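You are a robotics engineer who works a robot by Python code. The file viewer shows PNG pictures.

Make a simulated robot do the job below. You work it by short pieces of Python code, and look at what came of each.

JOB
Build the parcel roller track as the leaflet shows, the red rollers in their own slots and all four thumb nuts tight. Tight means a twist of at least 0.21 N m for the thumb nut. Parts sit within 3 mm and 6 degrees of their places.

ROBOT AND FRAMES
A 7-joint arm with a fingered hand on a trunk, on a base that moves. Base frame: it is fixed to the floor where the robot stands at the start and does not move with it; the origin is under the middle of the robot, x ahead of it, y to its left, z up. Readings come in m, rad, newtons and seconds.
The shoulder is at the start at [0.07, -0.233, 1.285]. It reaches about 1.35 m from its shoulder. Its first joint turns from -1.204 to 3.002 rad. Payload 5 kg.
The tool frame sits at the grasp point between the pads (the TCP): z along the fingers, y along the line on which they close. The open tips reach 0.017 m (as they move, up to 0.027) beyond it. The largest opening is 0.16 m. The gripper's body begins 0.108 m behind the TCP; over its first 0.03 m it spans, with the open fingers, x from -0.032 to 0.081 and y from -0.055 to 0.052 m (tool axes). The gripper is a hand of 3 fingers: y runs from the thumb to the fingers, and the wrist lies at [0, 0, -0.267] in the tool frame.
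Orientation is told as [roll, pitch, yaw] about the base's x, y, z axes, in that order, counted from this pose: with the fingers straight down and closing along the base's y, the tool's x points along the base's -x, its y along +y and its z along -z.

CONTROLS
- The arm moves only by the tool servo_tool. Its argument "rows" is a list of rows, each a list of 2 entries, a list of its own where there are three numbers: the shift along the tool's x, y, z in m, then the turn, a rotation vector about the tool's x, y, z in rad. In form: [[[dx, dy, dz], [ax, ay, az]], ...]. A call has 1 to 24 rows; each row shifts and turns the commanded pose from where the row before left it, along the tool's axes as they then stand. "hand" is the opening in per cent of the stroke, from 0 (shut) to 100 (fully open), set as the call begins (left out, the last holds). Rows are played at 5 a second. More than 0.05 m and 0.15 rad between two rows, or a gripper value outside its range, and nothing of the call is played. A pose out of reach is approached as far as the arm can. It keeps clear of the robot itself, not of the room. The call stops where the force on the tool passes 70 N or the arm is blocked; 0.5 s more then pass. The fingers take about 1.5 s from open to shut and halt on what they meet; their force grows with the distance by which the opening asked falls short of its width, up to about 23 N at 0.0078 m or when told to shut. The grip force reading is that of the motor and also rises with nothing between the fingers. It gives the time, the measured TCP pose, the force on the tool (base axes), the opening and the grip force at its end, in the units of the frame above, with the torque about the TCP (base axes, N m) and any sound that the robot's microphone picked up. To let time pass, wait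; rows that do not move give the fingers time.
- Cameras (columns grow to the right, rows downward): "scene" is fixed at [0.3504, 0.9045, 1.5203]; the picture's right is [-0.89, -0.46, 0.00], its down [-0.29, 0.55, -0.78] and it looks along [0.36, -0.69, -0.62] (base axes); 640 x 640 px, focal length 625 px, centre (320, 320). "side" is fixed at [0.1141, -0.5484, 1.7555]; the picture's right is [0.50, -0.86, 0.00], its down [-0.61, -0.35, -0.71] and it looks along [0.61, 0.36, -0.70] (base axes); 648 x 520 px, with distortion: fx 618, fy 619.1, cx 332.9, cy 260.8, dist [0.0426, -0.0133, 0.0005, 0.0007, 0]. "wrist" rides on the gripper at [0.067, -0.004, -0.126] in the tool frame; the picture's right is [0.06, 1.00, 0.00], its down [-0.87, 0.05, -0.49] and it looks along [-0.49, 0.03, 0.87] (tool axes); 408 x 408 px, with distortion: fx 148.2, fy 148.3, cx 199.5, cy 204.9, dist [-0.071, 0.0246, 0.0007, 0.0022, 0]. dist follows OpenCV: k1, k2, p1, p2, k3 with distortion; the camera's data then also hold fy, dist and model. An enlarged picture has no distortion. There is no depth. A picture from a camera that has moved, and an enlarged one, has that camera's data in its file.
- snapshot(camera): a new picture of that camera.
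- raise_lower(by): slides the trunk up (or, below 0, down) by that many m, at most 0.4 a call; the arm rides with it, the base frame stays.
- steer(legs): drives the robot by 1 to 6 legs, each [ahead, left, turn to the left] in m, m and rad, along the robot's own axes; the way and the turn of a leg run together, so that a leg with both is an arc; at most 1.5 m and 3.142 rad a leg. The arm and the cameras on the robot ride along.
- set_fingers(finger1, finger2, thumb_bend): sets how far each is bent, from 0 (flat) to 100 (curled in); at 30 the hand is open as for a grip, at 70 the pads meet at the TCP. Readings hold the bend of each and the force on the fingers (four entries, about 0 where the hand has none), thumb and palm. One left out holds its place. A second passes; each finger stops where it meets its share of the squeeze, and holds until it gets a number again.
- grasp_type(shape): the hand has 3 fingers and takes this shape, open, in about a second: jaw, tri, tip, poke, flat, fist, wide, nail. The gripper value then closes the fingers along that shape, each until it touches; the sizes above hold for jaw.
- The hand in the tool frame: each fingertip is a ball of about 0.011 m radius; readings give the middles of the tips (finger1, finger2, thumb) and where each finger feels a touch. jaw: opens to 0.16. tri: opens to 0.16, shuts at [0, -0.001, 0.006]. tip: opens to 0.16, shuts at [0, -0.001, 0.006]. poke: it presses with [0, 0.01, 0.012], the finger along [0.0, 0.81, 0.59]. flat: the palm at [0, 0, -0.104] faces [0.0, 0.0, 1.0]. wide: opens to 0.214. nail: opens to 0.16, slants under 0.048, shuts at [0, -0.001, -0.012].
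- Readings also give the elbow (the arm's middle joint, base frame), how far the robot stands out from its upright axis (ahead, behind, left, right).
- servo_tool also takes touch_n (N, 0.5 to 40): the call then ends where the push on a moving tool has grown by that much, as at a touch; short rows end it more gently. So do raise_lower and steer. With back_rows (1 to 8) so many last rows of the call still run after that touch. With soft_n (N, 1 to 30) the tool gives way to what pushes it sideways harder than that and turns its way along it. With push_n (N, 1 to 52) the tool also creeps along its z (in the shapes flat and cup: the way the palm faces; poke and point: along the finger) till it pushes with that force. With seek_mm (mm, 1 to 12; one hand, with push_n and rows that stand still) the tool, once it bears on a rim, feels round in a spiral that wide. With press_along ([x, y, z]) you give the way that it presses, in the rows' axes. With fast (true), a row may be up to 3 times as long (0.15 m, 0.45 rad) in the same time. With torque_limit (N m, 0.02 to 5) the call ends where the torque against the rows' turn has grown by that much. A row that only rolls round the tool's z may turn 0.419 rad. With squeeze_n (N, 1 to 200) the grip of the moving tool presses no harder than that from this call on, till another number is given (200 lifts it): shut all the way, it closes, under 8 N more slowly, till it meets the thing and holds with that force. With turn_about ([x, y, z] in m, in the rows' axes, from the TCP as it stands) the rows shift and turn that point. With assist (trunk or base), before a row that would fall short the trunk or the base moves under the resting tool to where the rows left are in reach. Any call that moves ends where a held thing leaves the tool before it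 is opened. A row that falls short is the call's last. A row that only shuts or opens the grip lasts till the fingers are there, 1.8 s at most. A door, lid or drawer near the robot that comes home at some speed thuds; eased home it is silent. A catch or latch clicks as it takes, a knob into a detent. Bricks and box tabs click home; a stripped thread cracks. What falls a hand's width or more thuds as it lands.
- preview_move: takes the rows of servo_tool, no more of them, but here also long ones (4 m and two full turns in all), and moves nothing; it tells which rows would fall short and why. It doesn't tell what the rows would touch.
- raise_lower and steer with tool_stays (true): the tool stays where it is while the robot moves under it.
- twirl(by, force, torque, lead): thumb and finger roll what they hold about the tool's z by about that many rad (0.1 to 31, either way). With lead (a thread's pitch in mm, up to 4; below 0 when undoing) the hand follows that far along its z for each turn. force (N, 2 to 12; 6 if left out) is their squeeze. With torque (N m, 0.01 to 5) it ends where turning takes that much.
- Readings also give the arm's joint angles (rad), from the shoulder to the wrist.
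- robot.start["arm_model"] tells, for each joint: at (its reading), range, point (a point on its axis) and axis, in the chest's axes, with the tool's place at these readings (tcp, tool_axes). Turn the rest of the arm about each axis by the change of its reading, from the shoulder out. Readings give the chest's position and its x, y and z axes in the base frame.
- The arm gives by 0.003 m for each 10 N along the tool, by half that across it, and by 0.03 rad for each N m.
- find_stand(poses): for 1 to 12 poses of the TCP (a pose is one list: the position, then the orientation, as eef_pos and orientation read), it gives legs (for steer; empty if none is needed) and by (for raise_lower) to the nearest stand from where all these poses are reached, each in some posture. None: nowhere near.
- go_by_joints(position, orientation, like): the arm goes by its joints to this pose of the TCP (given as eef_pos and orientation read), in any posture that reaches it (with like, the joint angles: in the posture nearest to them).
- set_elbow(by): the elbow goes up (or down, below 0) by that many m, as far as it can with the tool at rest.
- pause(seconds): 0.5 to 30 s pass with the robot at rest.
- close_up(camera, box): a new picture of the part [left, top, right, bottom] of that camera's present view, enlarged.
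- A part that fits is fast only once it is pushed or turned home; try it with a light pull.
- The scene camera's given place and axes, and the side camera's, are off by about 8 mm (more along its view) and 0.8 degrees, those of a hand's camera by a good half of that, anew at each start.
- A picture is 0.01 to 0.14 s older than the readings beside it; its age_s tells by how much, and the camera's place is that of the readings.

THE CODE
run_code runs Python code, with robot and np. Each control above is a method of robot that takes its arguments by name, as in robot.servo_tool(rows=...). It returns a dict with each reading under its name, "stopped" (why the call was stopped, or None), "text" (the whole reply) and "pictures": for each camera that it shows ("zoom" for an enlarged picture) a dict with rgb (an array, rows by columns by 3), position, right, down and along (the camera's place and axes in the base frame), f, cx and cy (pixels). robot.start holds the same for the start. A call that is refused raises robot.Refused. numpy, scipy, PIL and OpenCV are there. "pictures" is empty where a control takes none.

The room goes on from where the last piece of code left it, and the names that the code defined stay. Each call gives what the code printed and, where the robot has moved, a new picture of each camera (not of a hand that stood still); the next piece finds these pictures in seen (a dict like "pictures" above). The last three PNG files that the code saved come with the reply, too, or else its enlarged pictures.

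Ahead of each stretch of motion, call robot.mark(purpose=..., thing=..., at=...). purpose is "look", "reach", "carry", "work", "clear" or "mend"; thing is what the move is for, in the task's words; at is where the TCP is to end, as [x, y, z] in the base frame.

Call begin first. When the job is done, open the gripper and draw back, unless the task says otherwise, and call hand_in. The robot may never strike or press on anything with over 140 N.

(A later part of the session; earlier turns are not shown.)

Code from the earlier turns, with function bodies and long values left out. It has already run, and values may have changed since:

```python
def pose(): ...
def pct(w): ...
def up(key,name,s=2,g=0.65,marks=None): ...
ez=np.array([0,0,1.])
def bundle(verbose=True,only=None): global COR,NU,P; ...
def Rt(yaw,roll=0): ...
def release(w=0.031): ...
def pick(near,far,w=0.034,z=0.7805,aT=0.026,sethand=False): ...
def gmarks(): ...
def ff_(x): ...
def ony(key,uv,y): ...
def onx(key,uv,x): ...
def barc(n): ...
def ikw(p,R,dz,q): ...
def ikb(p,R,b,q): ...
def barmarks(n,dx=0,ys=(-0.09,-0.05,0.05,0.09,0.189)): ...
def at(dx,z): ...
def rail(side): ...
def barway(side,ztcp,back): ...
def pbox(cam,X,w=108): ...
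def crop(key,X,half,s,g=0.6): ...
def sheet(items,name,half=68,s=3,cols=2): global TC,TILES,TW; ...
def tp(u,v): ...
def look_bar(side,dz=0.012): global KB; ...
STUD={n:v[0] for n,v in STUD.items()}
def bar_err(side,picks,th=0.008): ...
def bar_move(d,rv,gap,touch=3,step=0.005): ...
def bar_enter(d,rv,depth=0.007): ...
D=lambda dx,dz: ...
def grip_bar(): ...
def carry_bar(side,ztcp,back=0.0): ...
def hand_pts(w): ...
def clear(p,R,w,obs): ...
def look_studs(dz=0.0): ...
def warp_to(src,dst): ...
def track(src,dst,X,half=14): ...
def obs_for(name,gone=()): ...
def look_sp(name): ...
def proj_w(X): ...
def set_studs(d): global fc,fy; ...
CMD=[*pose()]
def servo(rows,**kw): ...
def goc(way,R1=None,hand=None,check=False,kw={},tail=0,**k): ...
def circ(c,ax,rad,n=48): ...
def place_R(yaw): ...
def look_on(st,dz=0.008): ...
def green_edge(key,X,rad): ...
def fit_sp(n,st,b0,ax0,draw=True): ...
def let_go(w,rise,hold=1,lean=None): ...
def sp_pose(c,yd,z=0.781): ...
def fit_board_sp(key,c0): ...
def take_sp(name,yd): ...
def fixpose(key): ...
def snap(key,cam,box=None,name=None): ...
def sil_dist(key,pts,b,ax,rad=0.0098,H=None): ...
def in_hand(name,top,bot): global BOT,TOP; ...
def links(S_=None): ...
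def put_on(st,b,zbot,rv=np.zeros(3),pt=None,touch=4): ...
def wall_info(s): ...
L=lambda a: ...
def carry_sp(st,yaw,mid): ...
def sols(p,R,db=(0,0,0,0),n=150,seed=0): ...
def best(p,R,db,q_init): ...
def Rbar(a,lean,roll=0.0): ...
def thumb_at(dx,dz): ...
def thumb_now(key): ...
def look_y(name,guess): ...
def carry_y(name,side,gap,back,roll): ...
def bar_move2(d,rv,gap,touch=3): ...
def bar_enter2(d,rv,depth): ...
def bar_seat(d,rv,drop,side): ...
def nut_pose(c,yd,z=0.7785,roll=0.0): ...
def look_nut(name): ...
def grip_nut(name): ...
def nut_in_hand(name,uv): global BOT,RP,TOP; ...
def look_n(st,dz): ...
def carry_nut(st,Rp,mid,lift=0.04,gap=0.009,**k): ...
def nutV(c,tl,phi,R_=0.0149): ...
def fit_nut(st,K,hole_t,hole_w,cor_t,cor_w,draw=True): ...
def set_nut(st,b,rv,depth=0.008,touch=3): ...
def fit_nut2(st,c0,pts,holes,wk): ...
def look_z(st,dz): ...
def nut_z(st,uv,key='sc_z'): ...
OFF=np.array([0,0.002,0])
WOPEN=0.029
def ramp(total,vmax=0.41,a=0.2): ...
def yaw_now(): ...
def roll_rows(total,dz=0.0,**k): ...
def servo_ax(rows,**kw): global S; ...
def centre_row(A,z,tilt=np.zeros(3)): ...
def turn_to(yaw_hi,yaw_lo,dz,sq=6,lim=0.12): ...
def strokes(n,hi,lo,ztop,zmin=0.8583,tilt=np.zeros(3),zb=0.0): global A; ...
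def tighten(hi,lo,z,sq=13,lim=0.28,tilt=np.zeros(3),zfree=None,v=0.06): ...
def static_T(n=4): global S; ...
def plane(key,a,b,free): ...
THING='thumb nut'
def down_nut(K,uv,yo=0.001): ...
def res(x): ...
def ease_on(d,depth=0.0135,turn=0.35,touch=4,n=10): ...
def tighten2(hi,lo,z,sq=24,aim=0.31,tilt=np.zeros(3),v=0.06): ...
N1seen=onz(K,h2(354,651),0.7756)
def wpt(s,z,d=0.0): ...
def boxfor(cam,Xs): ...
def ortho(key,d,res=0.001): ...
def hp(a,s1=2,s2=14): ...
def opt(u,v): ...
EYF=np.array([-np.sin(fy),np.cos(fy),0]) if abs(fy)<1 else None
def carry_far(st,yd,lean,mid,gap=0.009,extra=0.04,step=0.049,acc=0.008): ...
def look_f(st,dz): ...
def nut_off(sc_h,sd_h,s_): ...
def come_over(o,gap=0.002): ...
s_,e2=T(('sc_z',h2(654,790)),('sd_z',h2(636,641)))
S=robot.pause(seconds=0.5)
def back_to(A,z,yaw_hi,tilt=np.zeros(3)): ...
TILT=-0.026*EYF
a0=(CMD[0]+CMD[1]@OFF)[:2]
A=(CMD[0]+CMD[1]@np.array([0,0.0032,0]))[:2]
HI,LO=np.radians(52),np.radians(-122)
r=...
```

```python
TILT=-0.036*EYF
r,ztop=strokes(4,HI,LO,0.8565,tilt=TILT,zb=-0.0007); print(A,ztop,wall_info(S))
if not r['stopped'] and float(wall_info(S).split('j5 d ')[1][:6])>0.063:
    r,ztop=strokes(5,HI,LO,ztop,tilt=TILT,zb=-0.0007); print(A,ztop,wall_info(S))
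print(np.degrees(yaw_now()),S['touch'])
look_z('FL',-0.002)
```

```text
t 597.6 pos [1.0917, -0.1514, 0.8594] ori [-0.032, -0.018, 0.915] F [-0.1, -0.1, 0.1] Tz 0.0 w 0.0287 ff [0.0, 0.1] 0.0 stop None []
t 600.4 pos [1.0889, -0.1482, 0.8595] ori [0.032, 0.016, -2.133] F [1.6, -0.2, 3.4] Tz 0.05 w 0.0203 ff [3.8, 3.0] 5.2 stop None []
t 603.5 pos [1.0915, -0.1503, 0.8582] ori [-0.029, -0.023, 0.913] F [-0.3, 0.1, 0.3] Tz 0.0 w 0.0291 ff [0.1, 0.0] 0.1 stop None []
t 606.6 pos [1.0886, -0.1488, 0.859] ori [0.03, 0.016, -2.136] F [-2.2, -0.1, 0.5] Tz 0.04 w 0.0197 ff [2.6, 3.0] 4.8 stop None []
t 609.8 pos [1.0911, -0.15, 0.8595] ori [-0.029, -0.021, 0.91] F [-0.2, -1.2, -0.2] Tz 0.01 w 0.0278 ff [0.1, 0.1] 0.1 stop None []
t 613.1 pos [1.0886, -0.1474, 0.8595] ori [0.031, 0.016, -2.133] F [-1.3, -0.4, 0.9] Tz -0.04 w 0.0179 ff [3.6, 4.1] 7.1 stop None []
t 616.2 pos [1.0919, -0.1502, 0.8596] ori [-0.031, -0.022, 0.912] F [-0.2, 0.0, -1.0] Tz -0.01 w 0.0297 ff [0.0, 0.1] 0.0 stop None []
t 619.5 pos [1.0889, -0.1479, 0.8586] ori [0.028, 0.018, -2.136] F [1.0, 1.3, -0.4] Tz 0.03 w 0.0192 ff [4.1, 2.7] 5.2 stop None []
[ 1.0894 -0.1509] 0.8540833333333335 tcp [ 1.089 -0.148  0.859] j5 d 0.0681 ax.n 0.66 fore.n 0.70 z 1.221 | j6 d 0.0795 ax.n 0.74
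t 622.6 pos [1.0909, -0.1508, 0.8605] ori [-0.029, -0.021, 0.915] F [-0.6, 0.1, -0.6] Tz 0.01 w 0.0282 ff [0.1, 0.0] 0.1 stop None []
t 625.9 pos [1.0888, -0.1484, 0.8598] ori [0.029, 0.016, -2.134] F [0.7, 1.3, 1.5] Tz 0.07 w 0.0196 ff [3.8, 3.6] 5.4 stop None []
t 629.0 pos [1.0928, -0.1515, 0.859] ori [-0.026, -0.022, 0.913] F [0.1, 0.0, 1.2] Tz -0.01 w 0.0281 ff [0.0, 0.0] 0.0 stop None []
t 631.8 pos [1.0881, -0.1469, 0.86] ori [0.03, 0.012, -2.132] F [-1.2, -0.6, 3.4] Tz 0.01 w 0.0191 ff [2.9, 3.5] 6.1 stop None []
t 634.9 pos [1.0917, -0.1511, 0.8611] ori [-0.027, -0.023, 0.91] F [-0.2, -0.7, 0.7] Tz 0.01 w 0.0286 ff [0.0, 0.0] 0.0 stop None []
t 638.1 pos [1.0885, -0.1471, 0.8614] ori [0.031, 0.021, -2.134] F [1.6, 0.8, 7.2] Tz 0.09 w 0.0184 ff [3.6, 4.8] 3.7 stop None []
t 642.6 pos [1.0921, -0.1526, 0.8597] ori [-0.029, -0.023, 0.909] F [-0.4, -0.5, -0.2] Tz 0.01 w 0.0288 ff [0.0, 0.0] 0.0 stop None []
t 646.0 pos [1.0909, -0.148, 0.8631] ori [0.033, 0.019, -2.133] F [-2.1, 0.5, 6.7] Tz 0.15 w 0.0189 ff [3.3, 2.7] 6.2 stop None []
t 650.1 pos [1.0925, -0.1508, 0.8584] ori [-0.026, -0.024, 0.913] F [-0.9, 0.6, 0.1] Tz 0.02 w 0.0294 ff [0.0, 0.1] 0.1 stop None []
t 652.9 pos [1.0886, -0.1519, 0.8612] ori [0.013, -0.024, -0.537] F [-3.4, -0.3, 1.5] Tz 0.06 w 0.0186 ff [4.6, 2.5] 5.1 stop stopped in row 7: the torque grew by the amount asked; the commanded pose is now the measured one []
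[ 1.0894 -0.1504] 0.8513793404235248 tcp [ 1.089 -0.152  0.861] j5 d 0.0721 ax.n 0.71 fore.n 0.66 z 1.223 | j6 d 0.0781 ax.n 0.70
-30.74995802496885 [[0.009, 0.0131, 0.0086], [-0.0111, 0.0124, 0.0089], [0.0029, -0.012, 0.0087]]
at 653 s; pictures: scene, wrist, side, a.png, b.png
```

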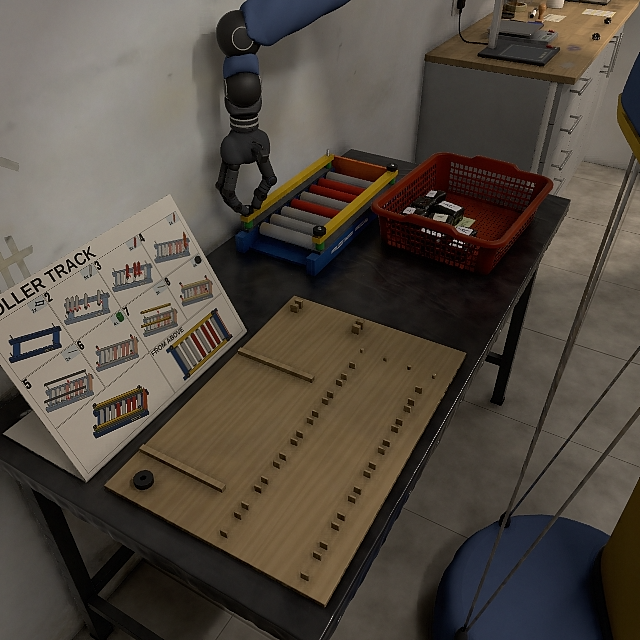

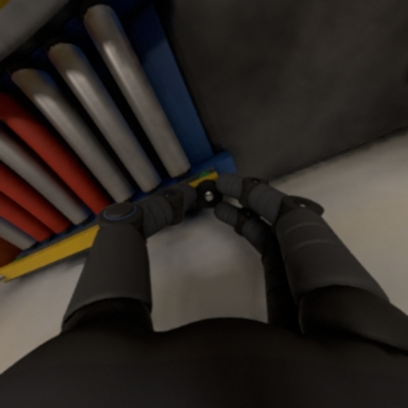

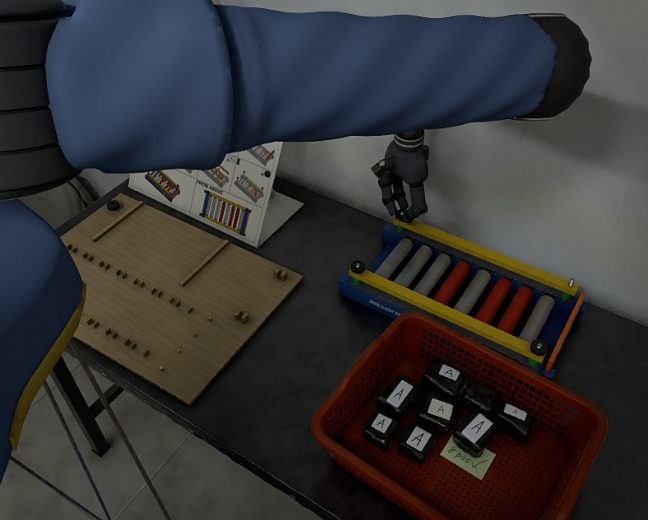

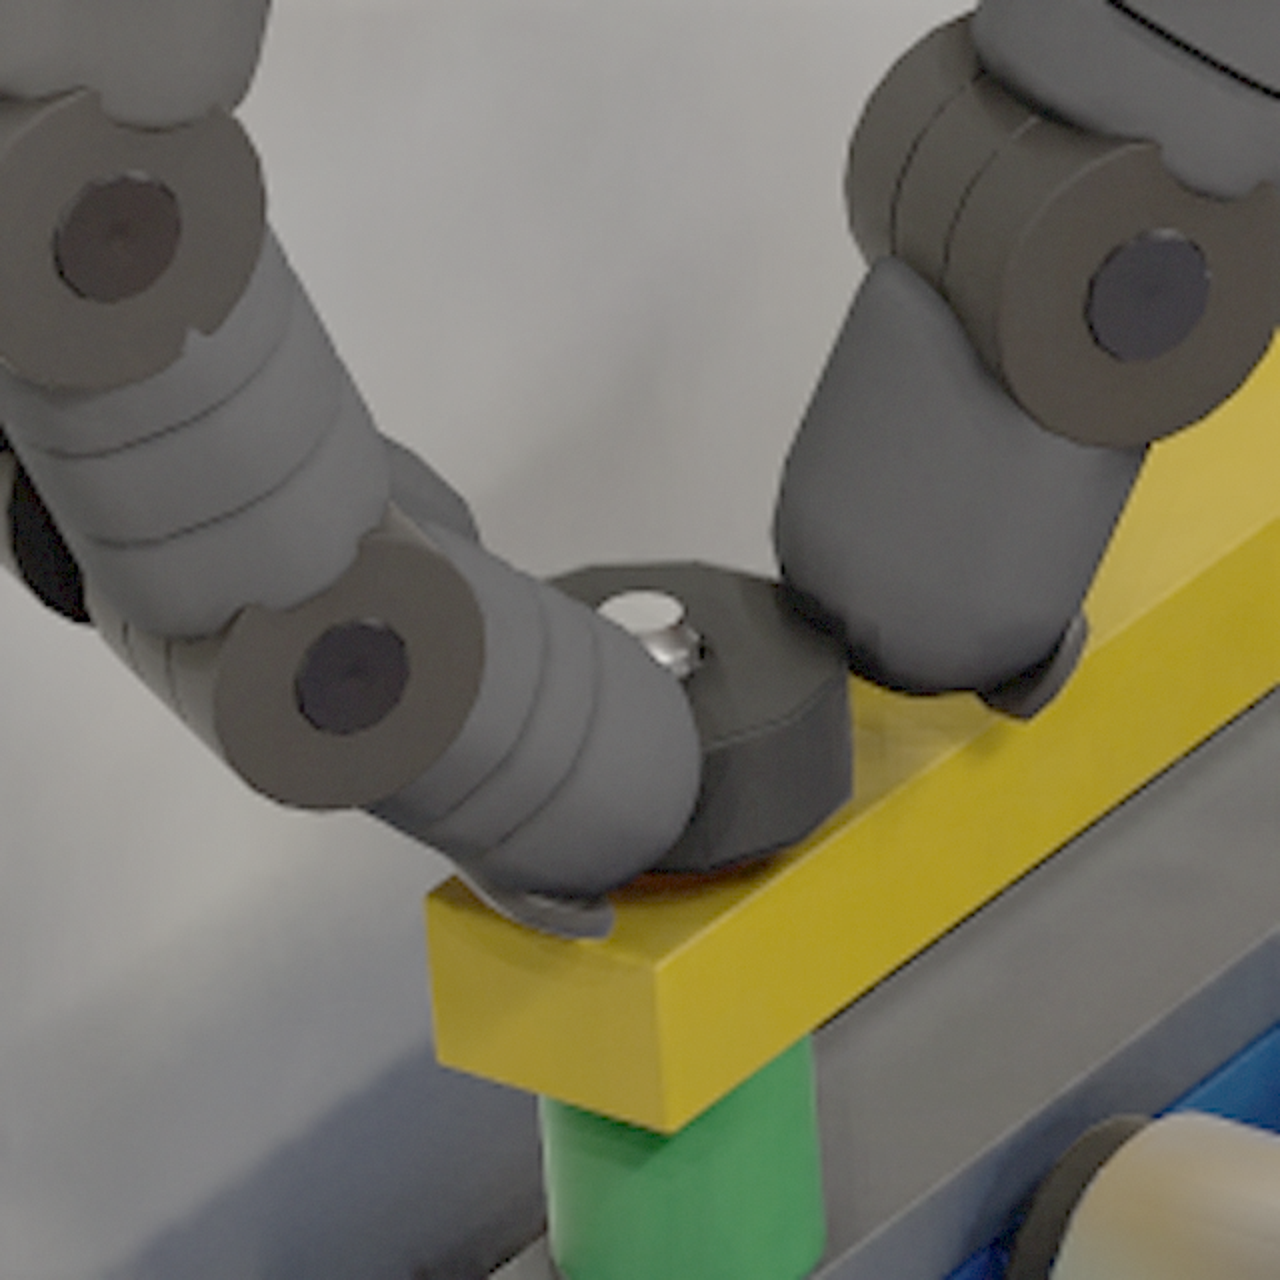

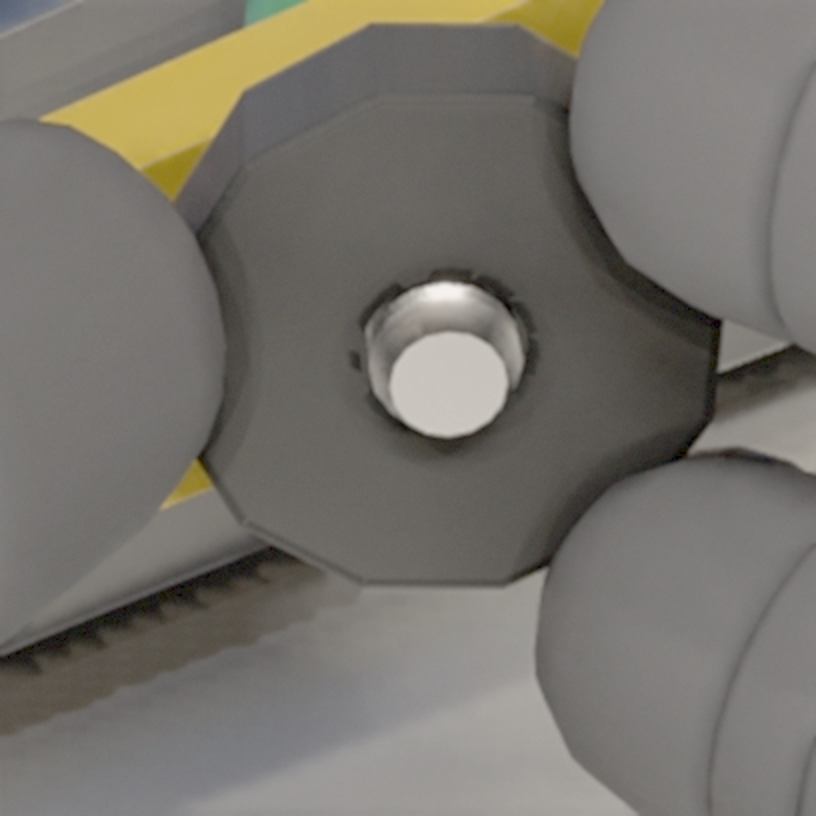

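```python
p,R=CMD; A=(p+R@np.array([-0.0005,0.0033,0.004]))[:2]; print(A)
robot.mark(purpose='work',thing=THING,at=[float(A[0]),float(A[1]),0.857])
r=tighten2(np.radians(-27),np.radians(-100),0.8576,tilt=TILT,aim=0.34)
static_T(2); print(wall_info(S))
look_z('FL',-0.002)
```

```text
[ 1.0908 -0.1493]
t 653.9 pos [1.0906, -0.1514, 0.8559] ori [0.014, -0.034, -0.473] F [-0.6, 0.9, 0.1] Tz -0.05 w 0.028 ff [0.0, 0.1] 0.0 stop None []
t 655.2 pos [1.0901, -0.1516, 0.8555] ori [0.016, -0.034, -0.473] F [-0.1, 0.6, -0.2] Tz 0.01 w 0.0172 ff [6.7, 6.9] 13.8 stop None []
  grip 20.9 [[0.0089, 0.0128, 0.0055], [-0.0104, 0.0116, 0.0062], [0.0006, -0.0131, 0.0042]] [[0.0154, 0.0178, 0.0065], [-0.0147, 0.017, 0.0064], [0.0, -0.0206, 0.0044]]
t 659.5 pos [1.0901, -0.15, 0.8566] ori [0.03, -0.025, -0.923] F [-1.2, -1.5, -0.2] Tz 0.3 w 0.0169 ff [14.9, 11.7] 23.2 stop stopped in row 10: the torque grew by the amount asked; the commanded pose is now the measured one []
  end 0.33 [[0.0095, 0.0129, 0.0059], [-0.0112, 0.0114, 0.0064], [0.0012, -0.0128, 0.0044]] [[0.0154, 0.0169, 0.0058], [-0.0147, 0.017, 0.0064], [0.0001, -0.0197, 0.0047]]
static Tz [0.24, 0.29] 0.265 [15.1, 11.9, 0.0, 0.1, 22.8, 0.0] [[0.0093, 0.013, 0.0059], [-0.011, 0.0114, 0.0056], [0.0015, -0.0137, 0.0033]] [[0.0154, 0.0169, 0.0058], [-0.0147, 0.017, 0.0064], [0.0001, -0.0197, 0.0047]] [1.0901, -0.1501, 0.8566] -52.9
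tcp [ 1.09  -0.15   0.857] j5 d 0.0722 ax.n 0.70 fore.n 0.67 z 1.218 | j6 d 0.0797 ax.n 0.71
at 661 s; pictures: scene, wrist, side, a.png, b.png
```

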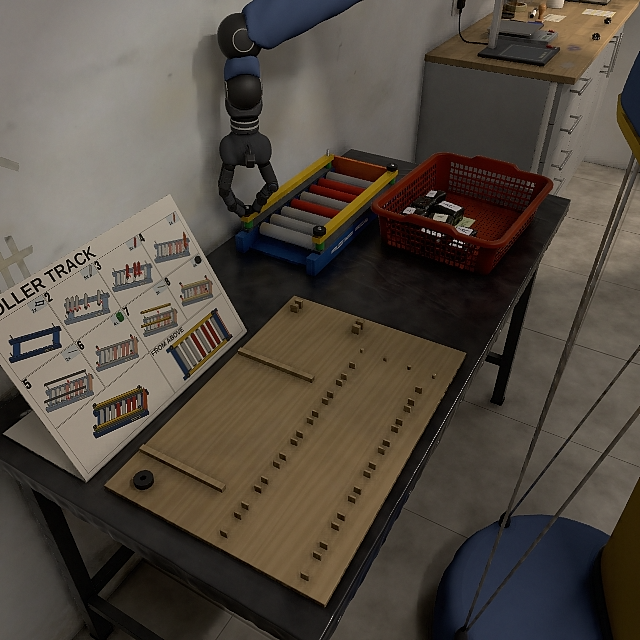

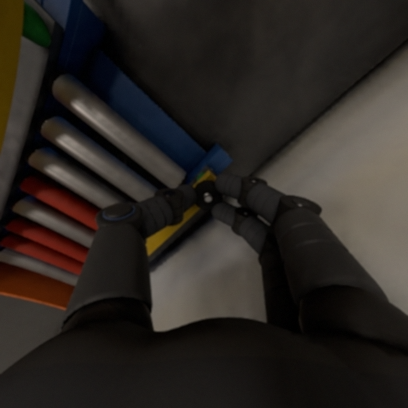

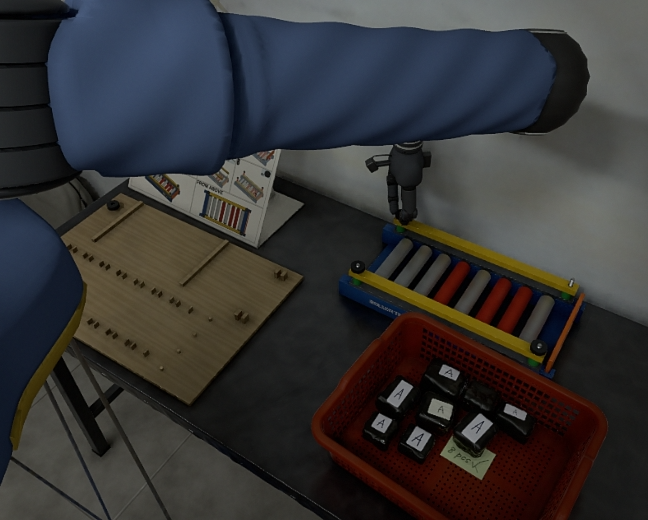

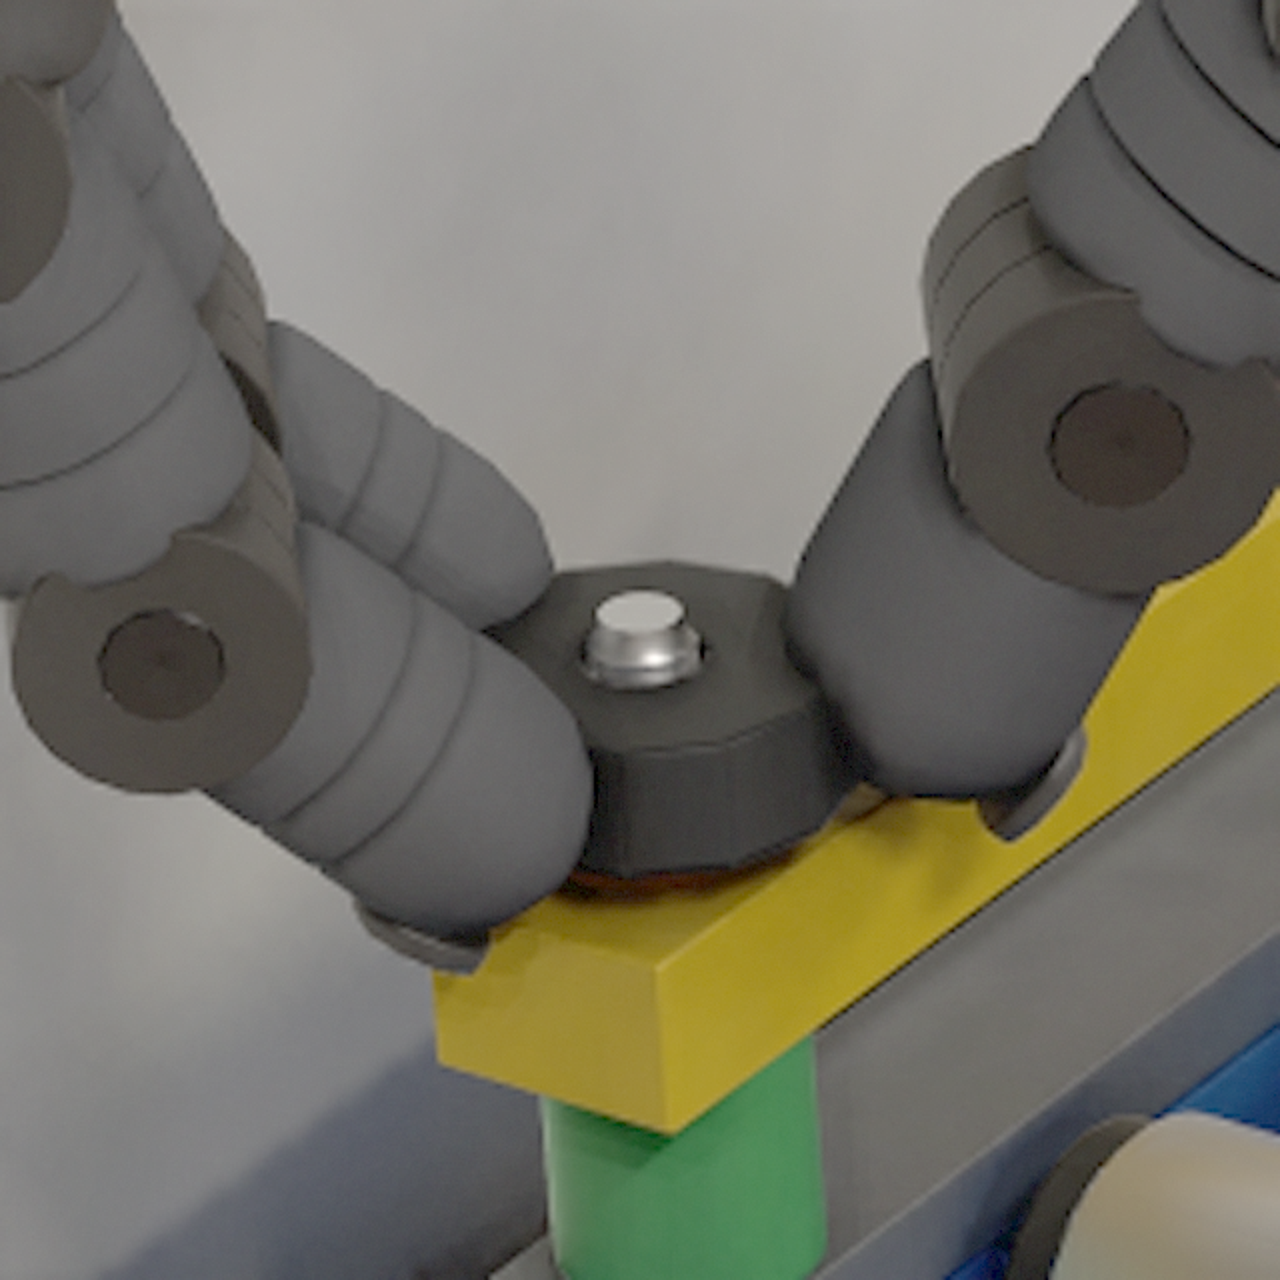

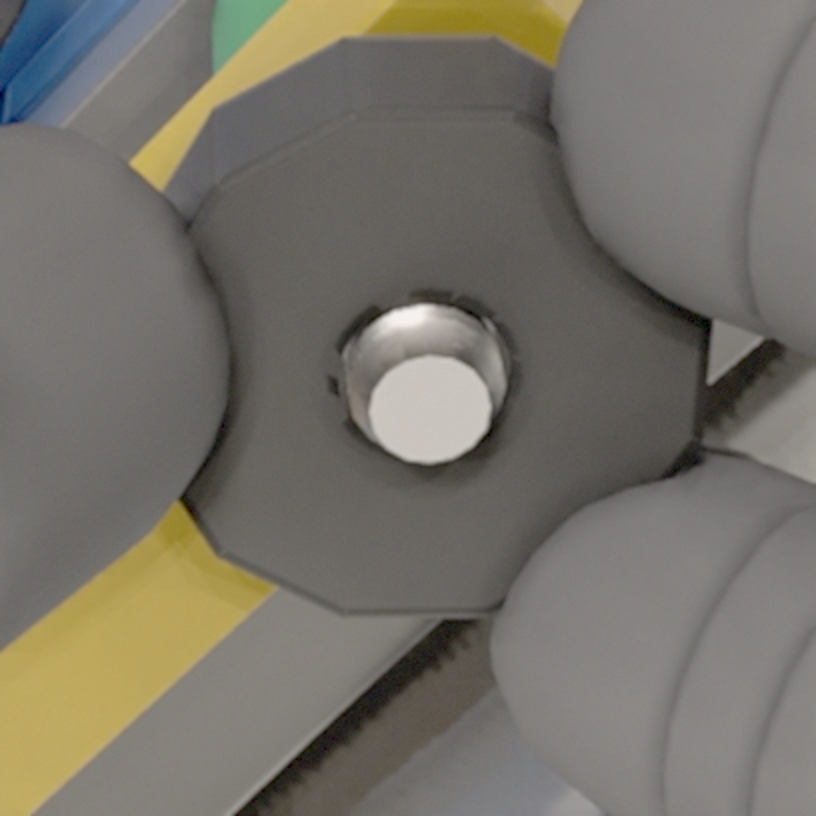

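```python
let_go(0.034,0.028)
P['n1']=N1seen.copy()
g,R=nut_pose(P['n1'],-8); g=g+0.001*R[:,1]
robot.mark(purpose='reach',thing=THING,at=g.tolist())
goc([CMD[0]+np.array([-0.035,0.015,0.018]),np.array([0.875,0.07,0.915]),g+np.array([-0.005,-0.05,0.085]),g+0.030*ez],R,check=True,step=0.07,acc=0.012,rnd=0.02,rspan=(0.08,0.8))
print(S['joint angles'])
K=look_nut('n1')
```

```text
t 663.0 pos [1.0885, -0.1506, 0.8836] ori [0.032, -0.025, -0.933] F [-0.2, 0.0, 0.6] T [-0.01, -0.01, 0.0] w 0.0349 gf 0.0 ff [0.0, 0.0, 0.0, 0.0, 0.0, 0.0] stop None
    joints allow a turn about the tool's z of: [1.396, -4.887] | stops so far: 1
    meas-cmd [-1.6 -0.6 -1. ] [  1.  -2. -10.]
t 667.5 pos [0.8627, 0.5168, 0.8066] ori [0.003, -0.002, -0.155] F [0.1, 0.7, 0.7] T [0.03, -0.01, 0.01] w 0.0349 gf 0.0 ff [0.0, 0.1, 0.0, 0.0, 0.0, 0.0] stop None
    joints allow a turn about the tool's z of: [2.269, -4.887] | stops so far: 1
    meas-cmd [10.1  0.2 -1.9] [  3.  -2. -15.]
[1.204, -0.164, -1.822, 0.84, -1.185, -0.154, 1.478]
[ 8.6 -1.4 31.2]
at 668 s; pictures: scene, wrist, side, b.png
```

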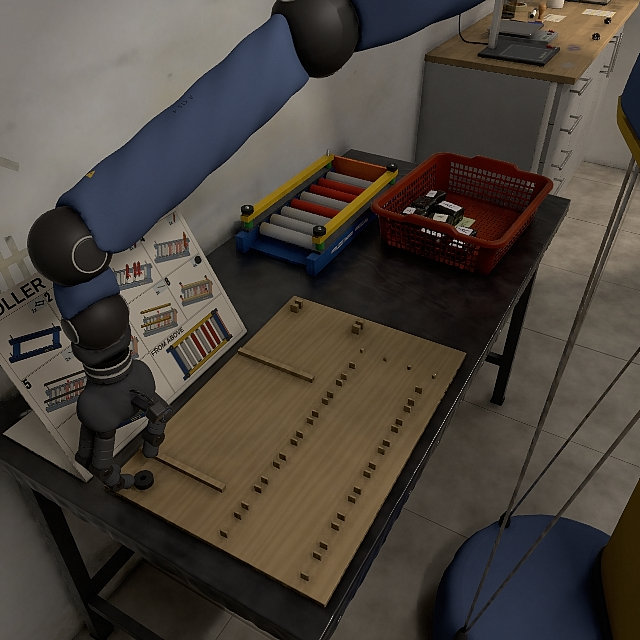

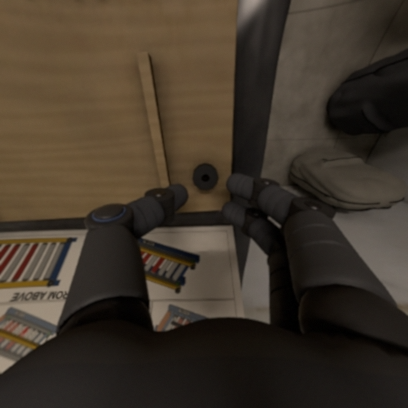

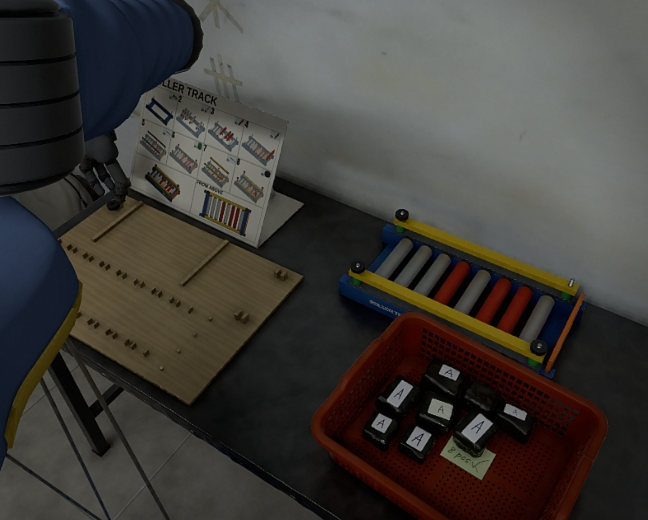

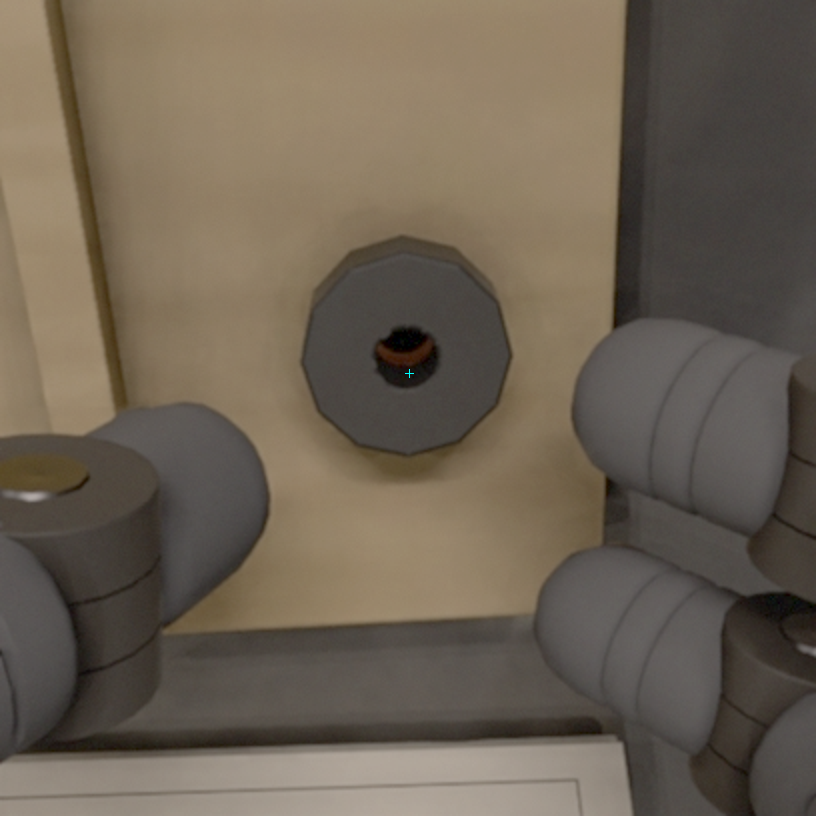

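```python
CMD[:]=pose(); CMD[1]=Rt(yaw_now())
r=down_nut(K,(406,357))
snap('w_c','wrist',[160,145,260,245]); up('w_c','b.png',2,g=0.55)
if S['eef_pos'][2]<0.781: print(grip_nut('n1'))
```

```text
nut in tool [10.9 -1.9 31.2]
t 669.9 pos [0.8507, 0.5177, 0.7781] ori [0.003, -0.002, -0.155] F [0.0, 0.1, 0.2] T [-0.01, -0.03, -0.01] w 0.0349 gf 0.0 ff [0.0, 0.1, 0.0, 0.1, 0.0, 0.0] stop None
    joints allow a turn about the tool's z of: [2.443, -4.887] | stops so far: 1
    meas-cmd [-0.7  2.1  1.2] [ 3. -2. -0.]
t 671.2 pos [0.8507, 0.5176, 0.7779] ori [0.003, -0.002, -0.155] F [0.4, 0.5, 0.1] T [0.0, -0.01, -0.01] w 0.0208 gf 5.6 ff [0.8, 2.4, 0.0, 0.1, 3.3, 0.0] stop None
    mean force: [-0.09, 0.1, 0.26] | touch: [[0.0104, 0.0094, 0.0056], [-0.0111, 0.0138, 0.0063], [-0.0022, -0.014, 0.0055]] | joints allow a turn about the tool's z of: [2.443, -4.887] | stops so far: 1
    meas-cmd [-0.7  2.   1. ] [ 3. -2. -0.]
t 671.8 pos [0.8507, 0.5177, 0.778] ori [0.003, -0.002, -0.155] F [0.4, 0.0, -0.3] T [-0.01, -0.03, 0.01] w 0.0201 gf 6.0 ff [1.2, 3.3, 0.0, 0.1, 4.6, 0.0] stop None
    mean force: [0.19, 0.24, -0.39] | touch: [[0.0099, 0.0094, 0.0055], [-0.0105, 0.0129, 0.0057], [-0.002, -0.0136, 0.0044]] | joints allow a turn about the tool's z of: [2.443, -4.887] | stops so far: 1
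    meas-cmd [-0.7  2.1  1.1] [ 3. -2. -0.]
[[0.015, 0.0172, 0.0062], [-0.0147, 0.0205, 0.0068], [0.0, -0.0234, 0.0041]]
True
at 672 s; pictures: scene, wrist, side, b.png, a.png, c.png
```

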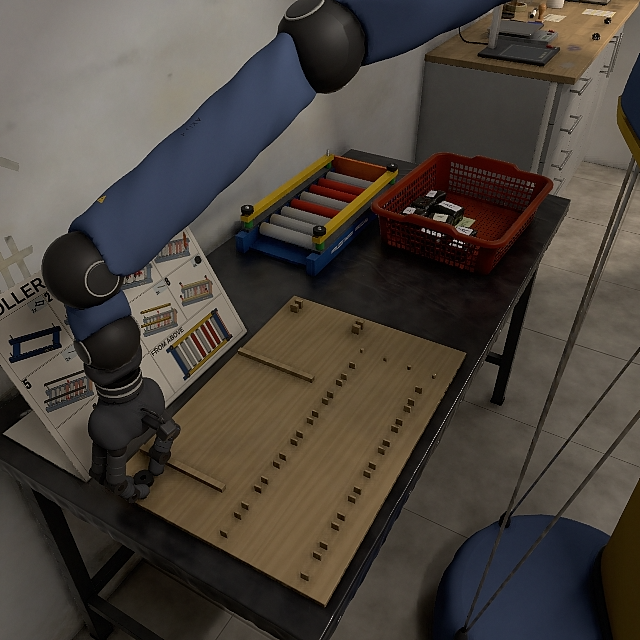

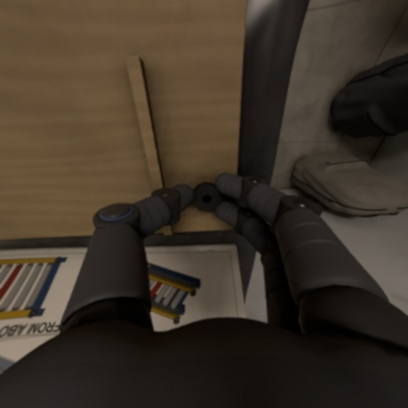

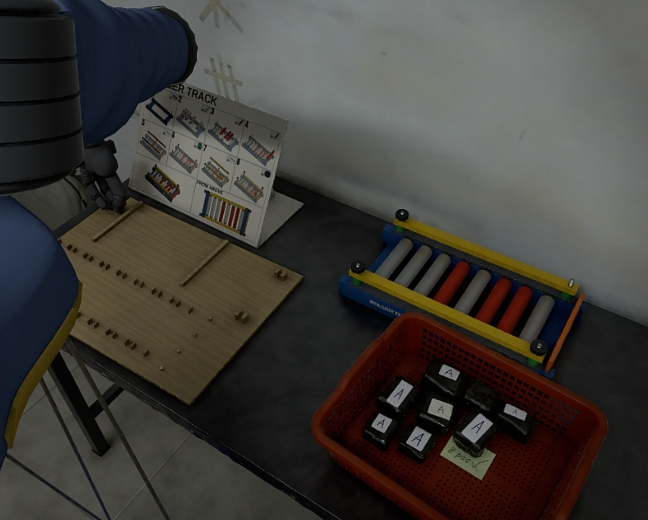

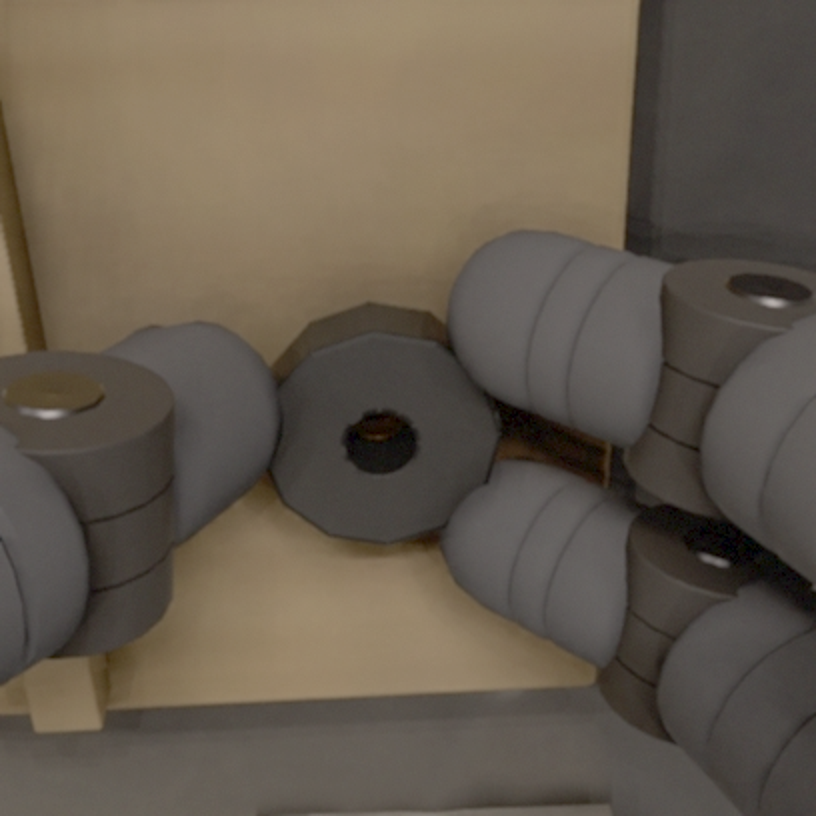

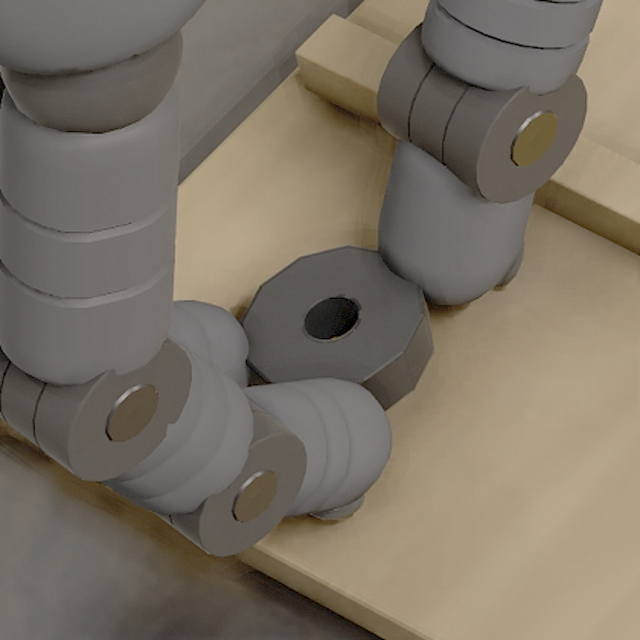

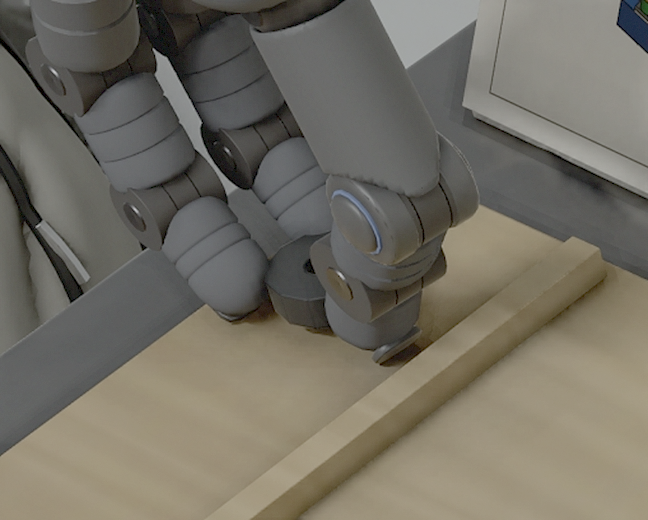

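```python
nut_in_hand('n1',(381,442))
carry_far('FR',-42,0.028,[np.array([0.845,0.36,0.885]),np.array([0.895,0.02,0.92]),np.array([1.0,-0.40,0.925])],step=0.075,acc=0.0095)
look_f('FR',0.012)
```

```text
[-1.8 -0.6  4.2]
23 0.0709053416843999 [ 0.028 -0.001 -1.   ]
t 677.5 pos [1.0764, -0.5236, 0.8859] ori [0.025, -0.029, -0.726] F [0.2, -0.8, 0.6] T [0.0, -0.01, 0.0] w 0.0199 gf 7.5 ff [1.6, 5.0, 0.0, 0.0, 6.2, 0.1] stop None
    touch: [[0.0097, 0.0106, 0.0059], [-0.0107, 0.0136, 0.0057], [-0.0023, -0.0127, 0.0052]] | joints allow a turn about the tool's z of: [2.094, -4.189] | stops so far: 1
    meas-cmd [1.  2.9 1.6] [  0. -10.   7.]
[1.26, 1.19, -1.791, 1.133, -1.019, 0.086, 1.016] [[0.015, 0.0172, 0.0062], [-0.0147, 0.02, 0.0059], [0.0, -0.0234, 0.0041]]
tcp [ 1.076 -0.524  0.886] j5 d 0.0847 ax.n 0.32 fore.n 0.87 z 1.248 | j6 d 0.0783 ax.n 0.95
at 677 s; pictures: scene, wrist, side, a.png, c.png, b.png
```

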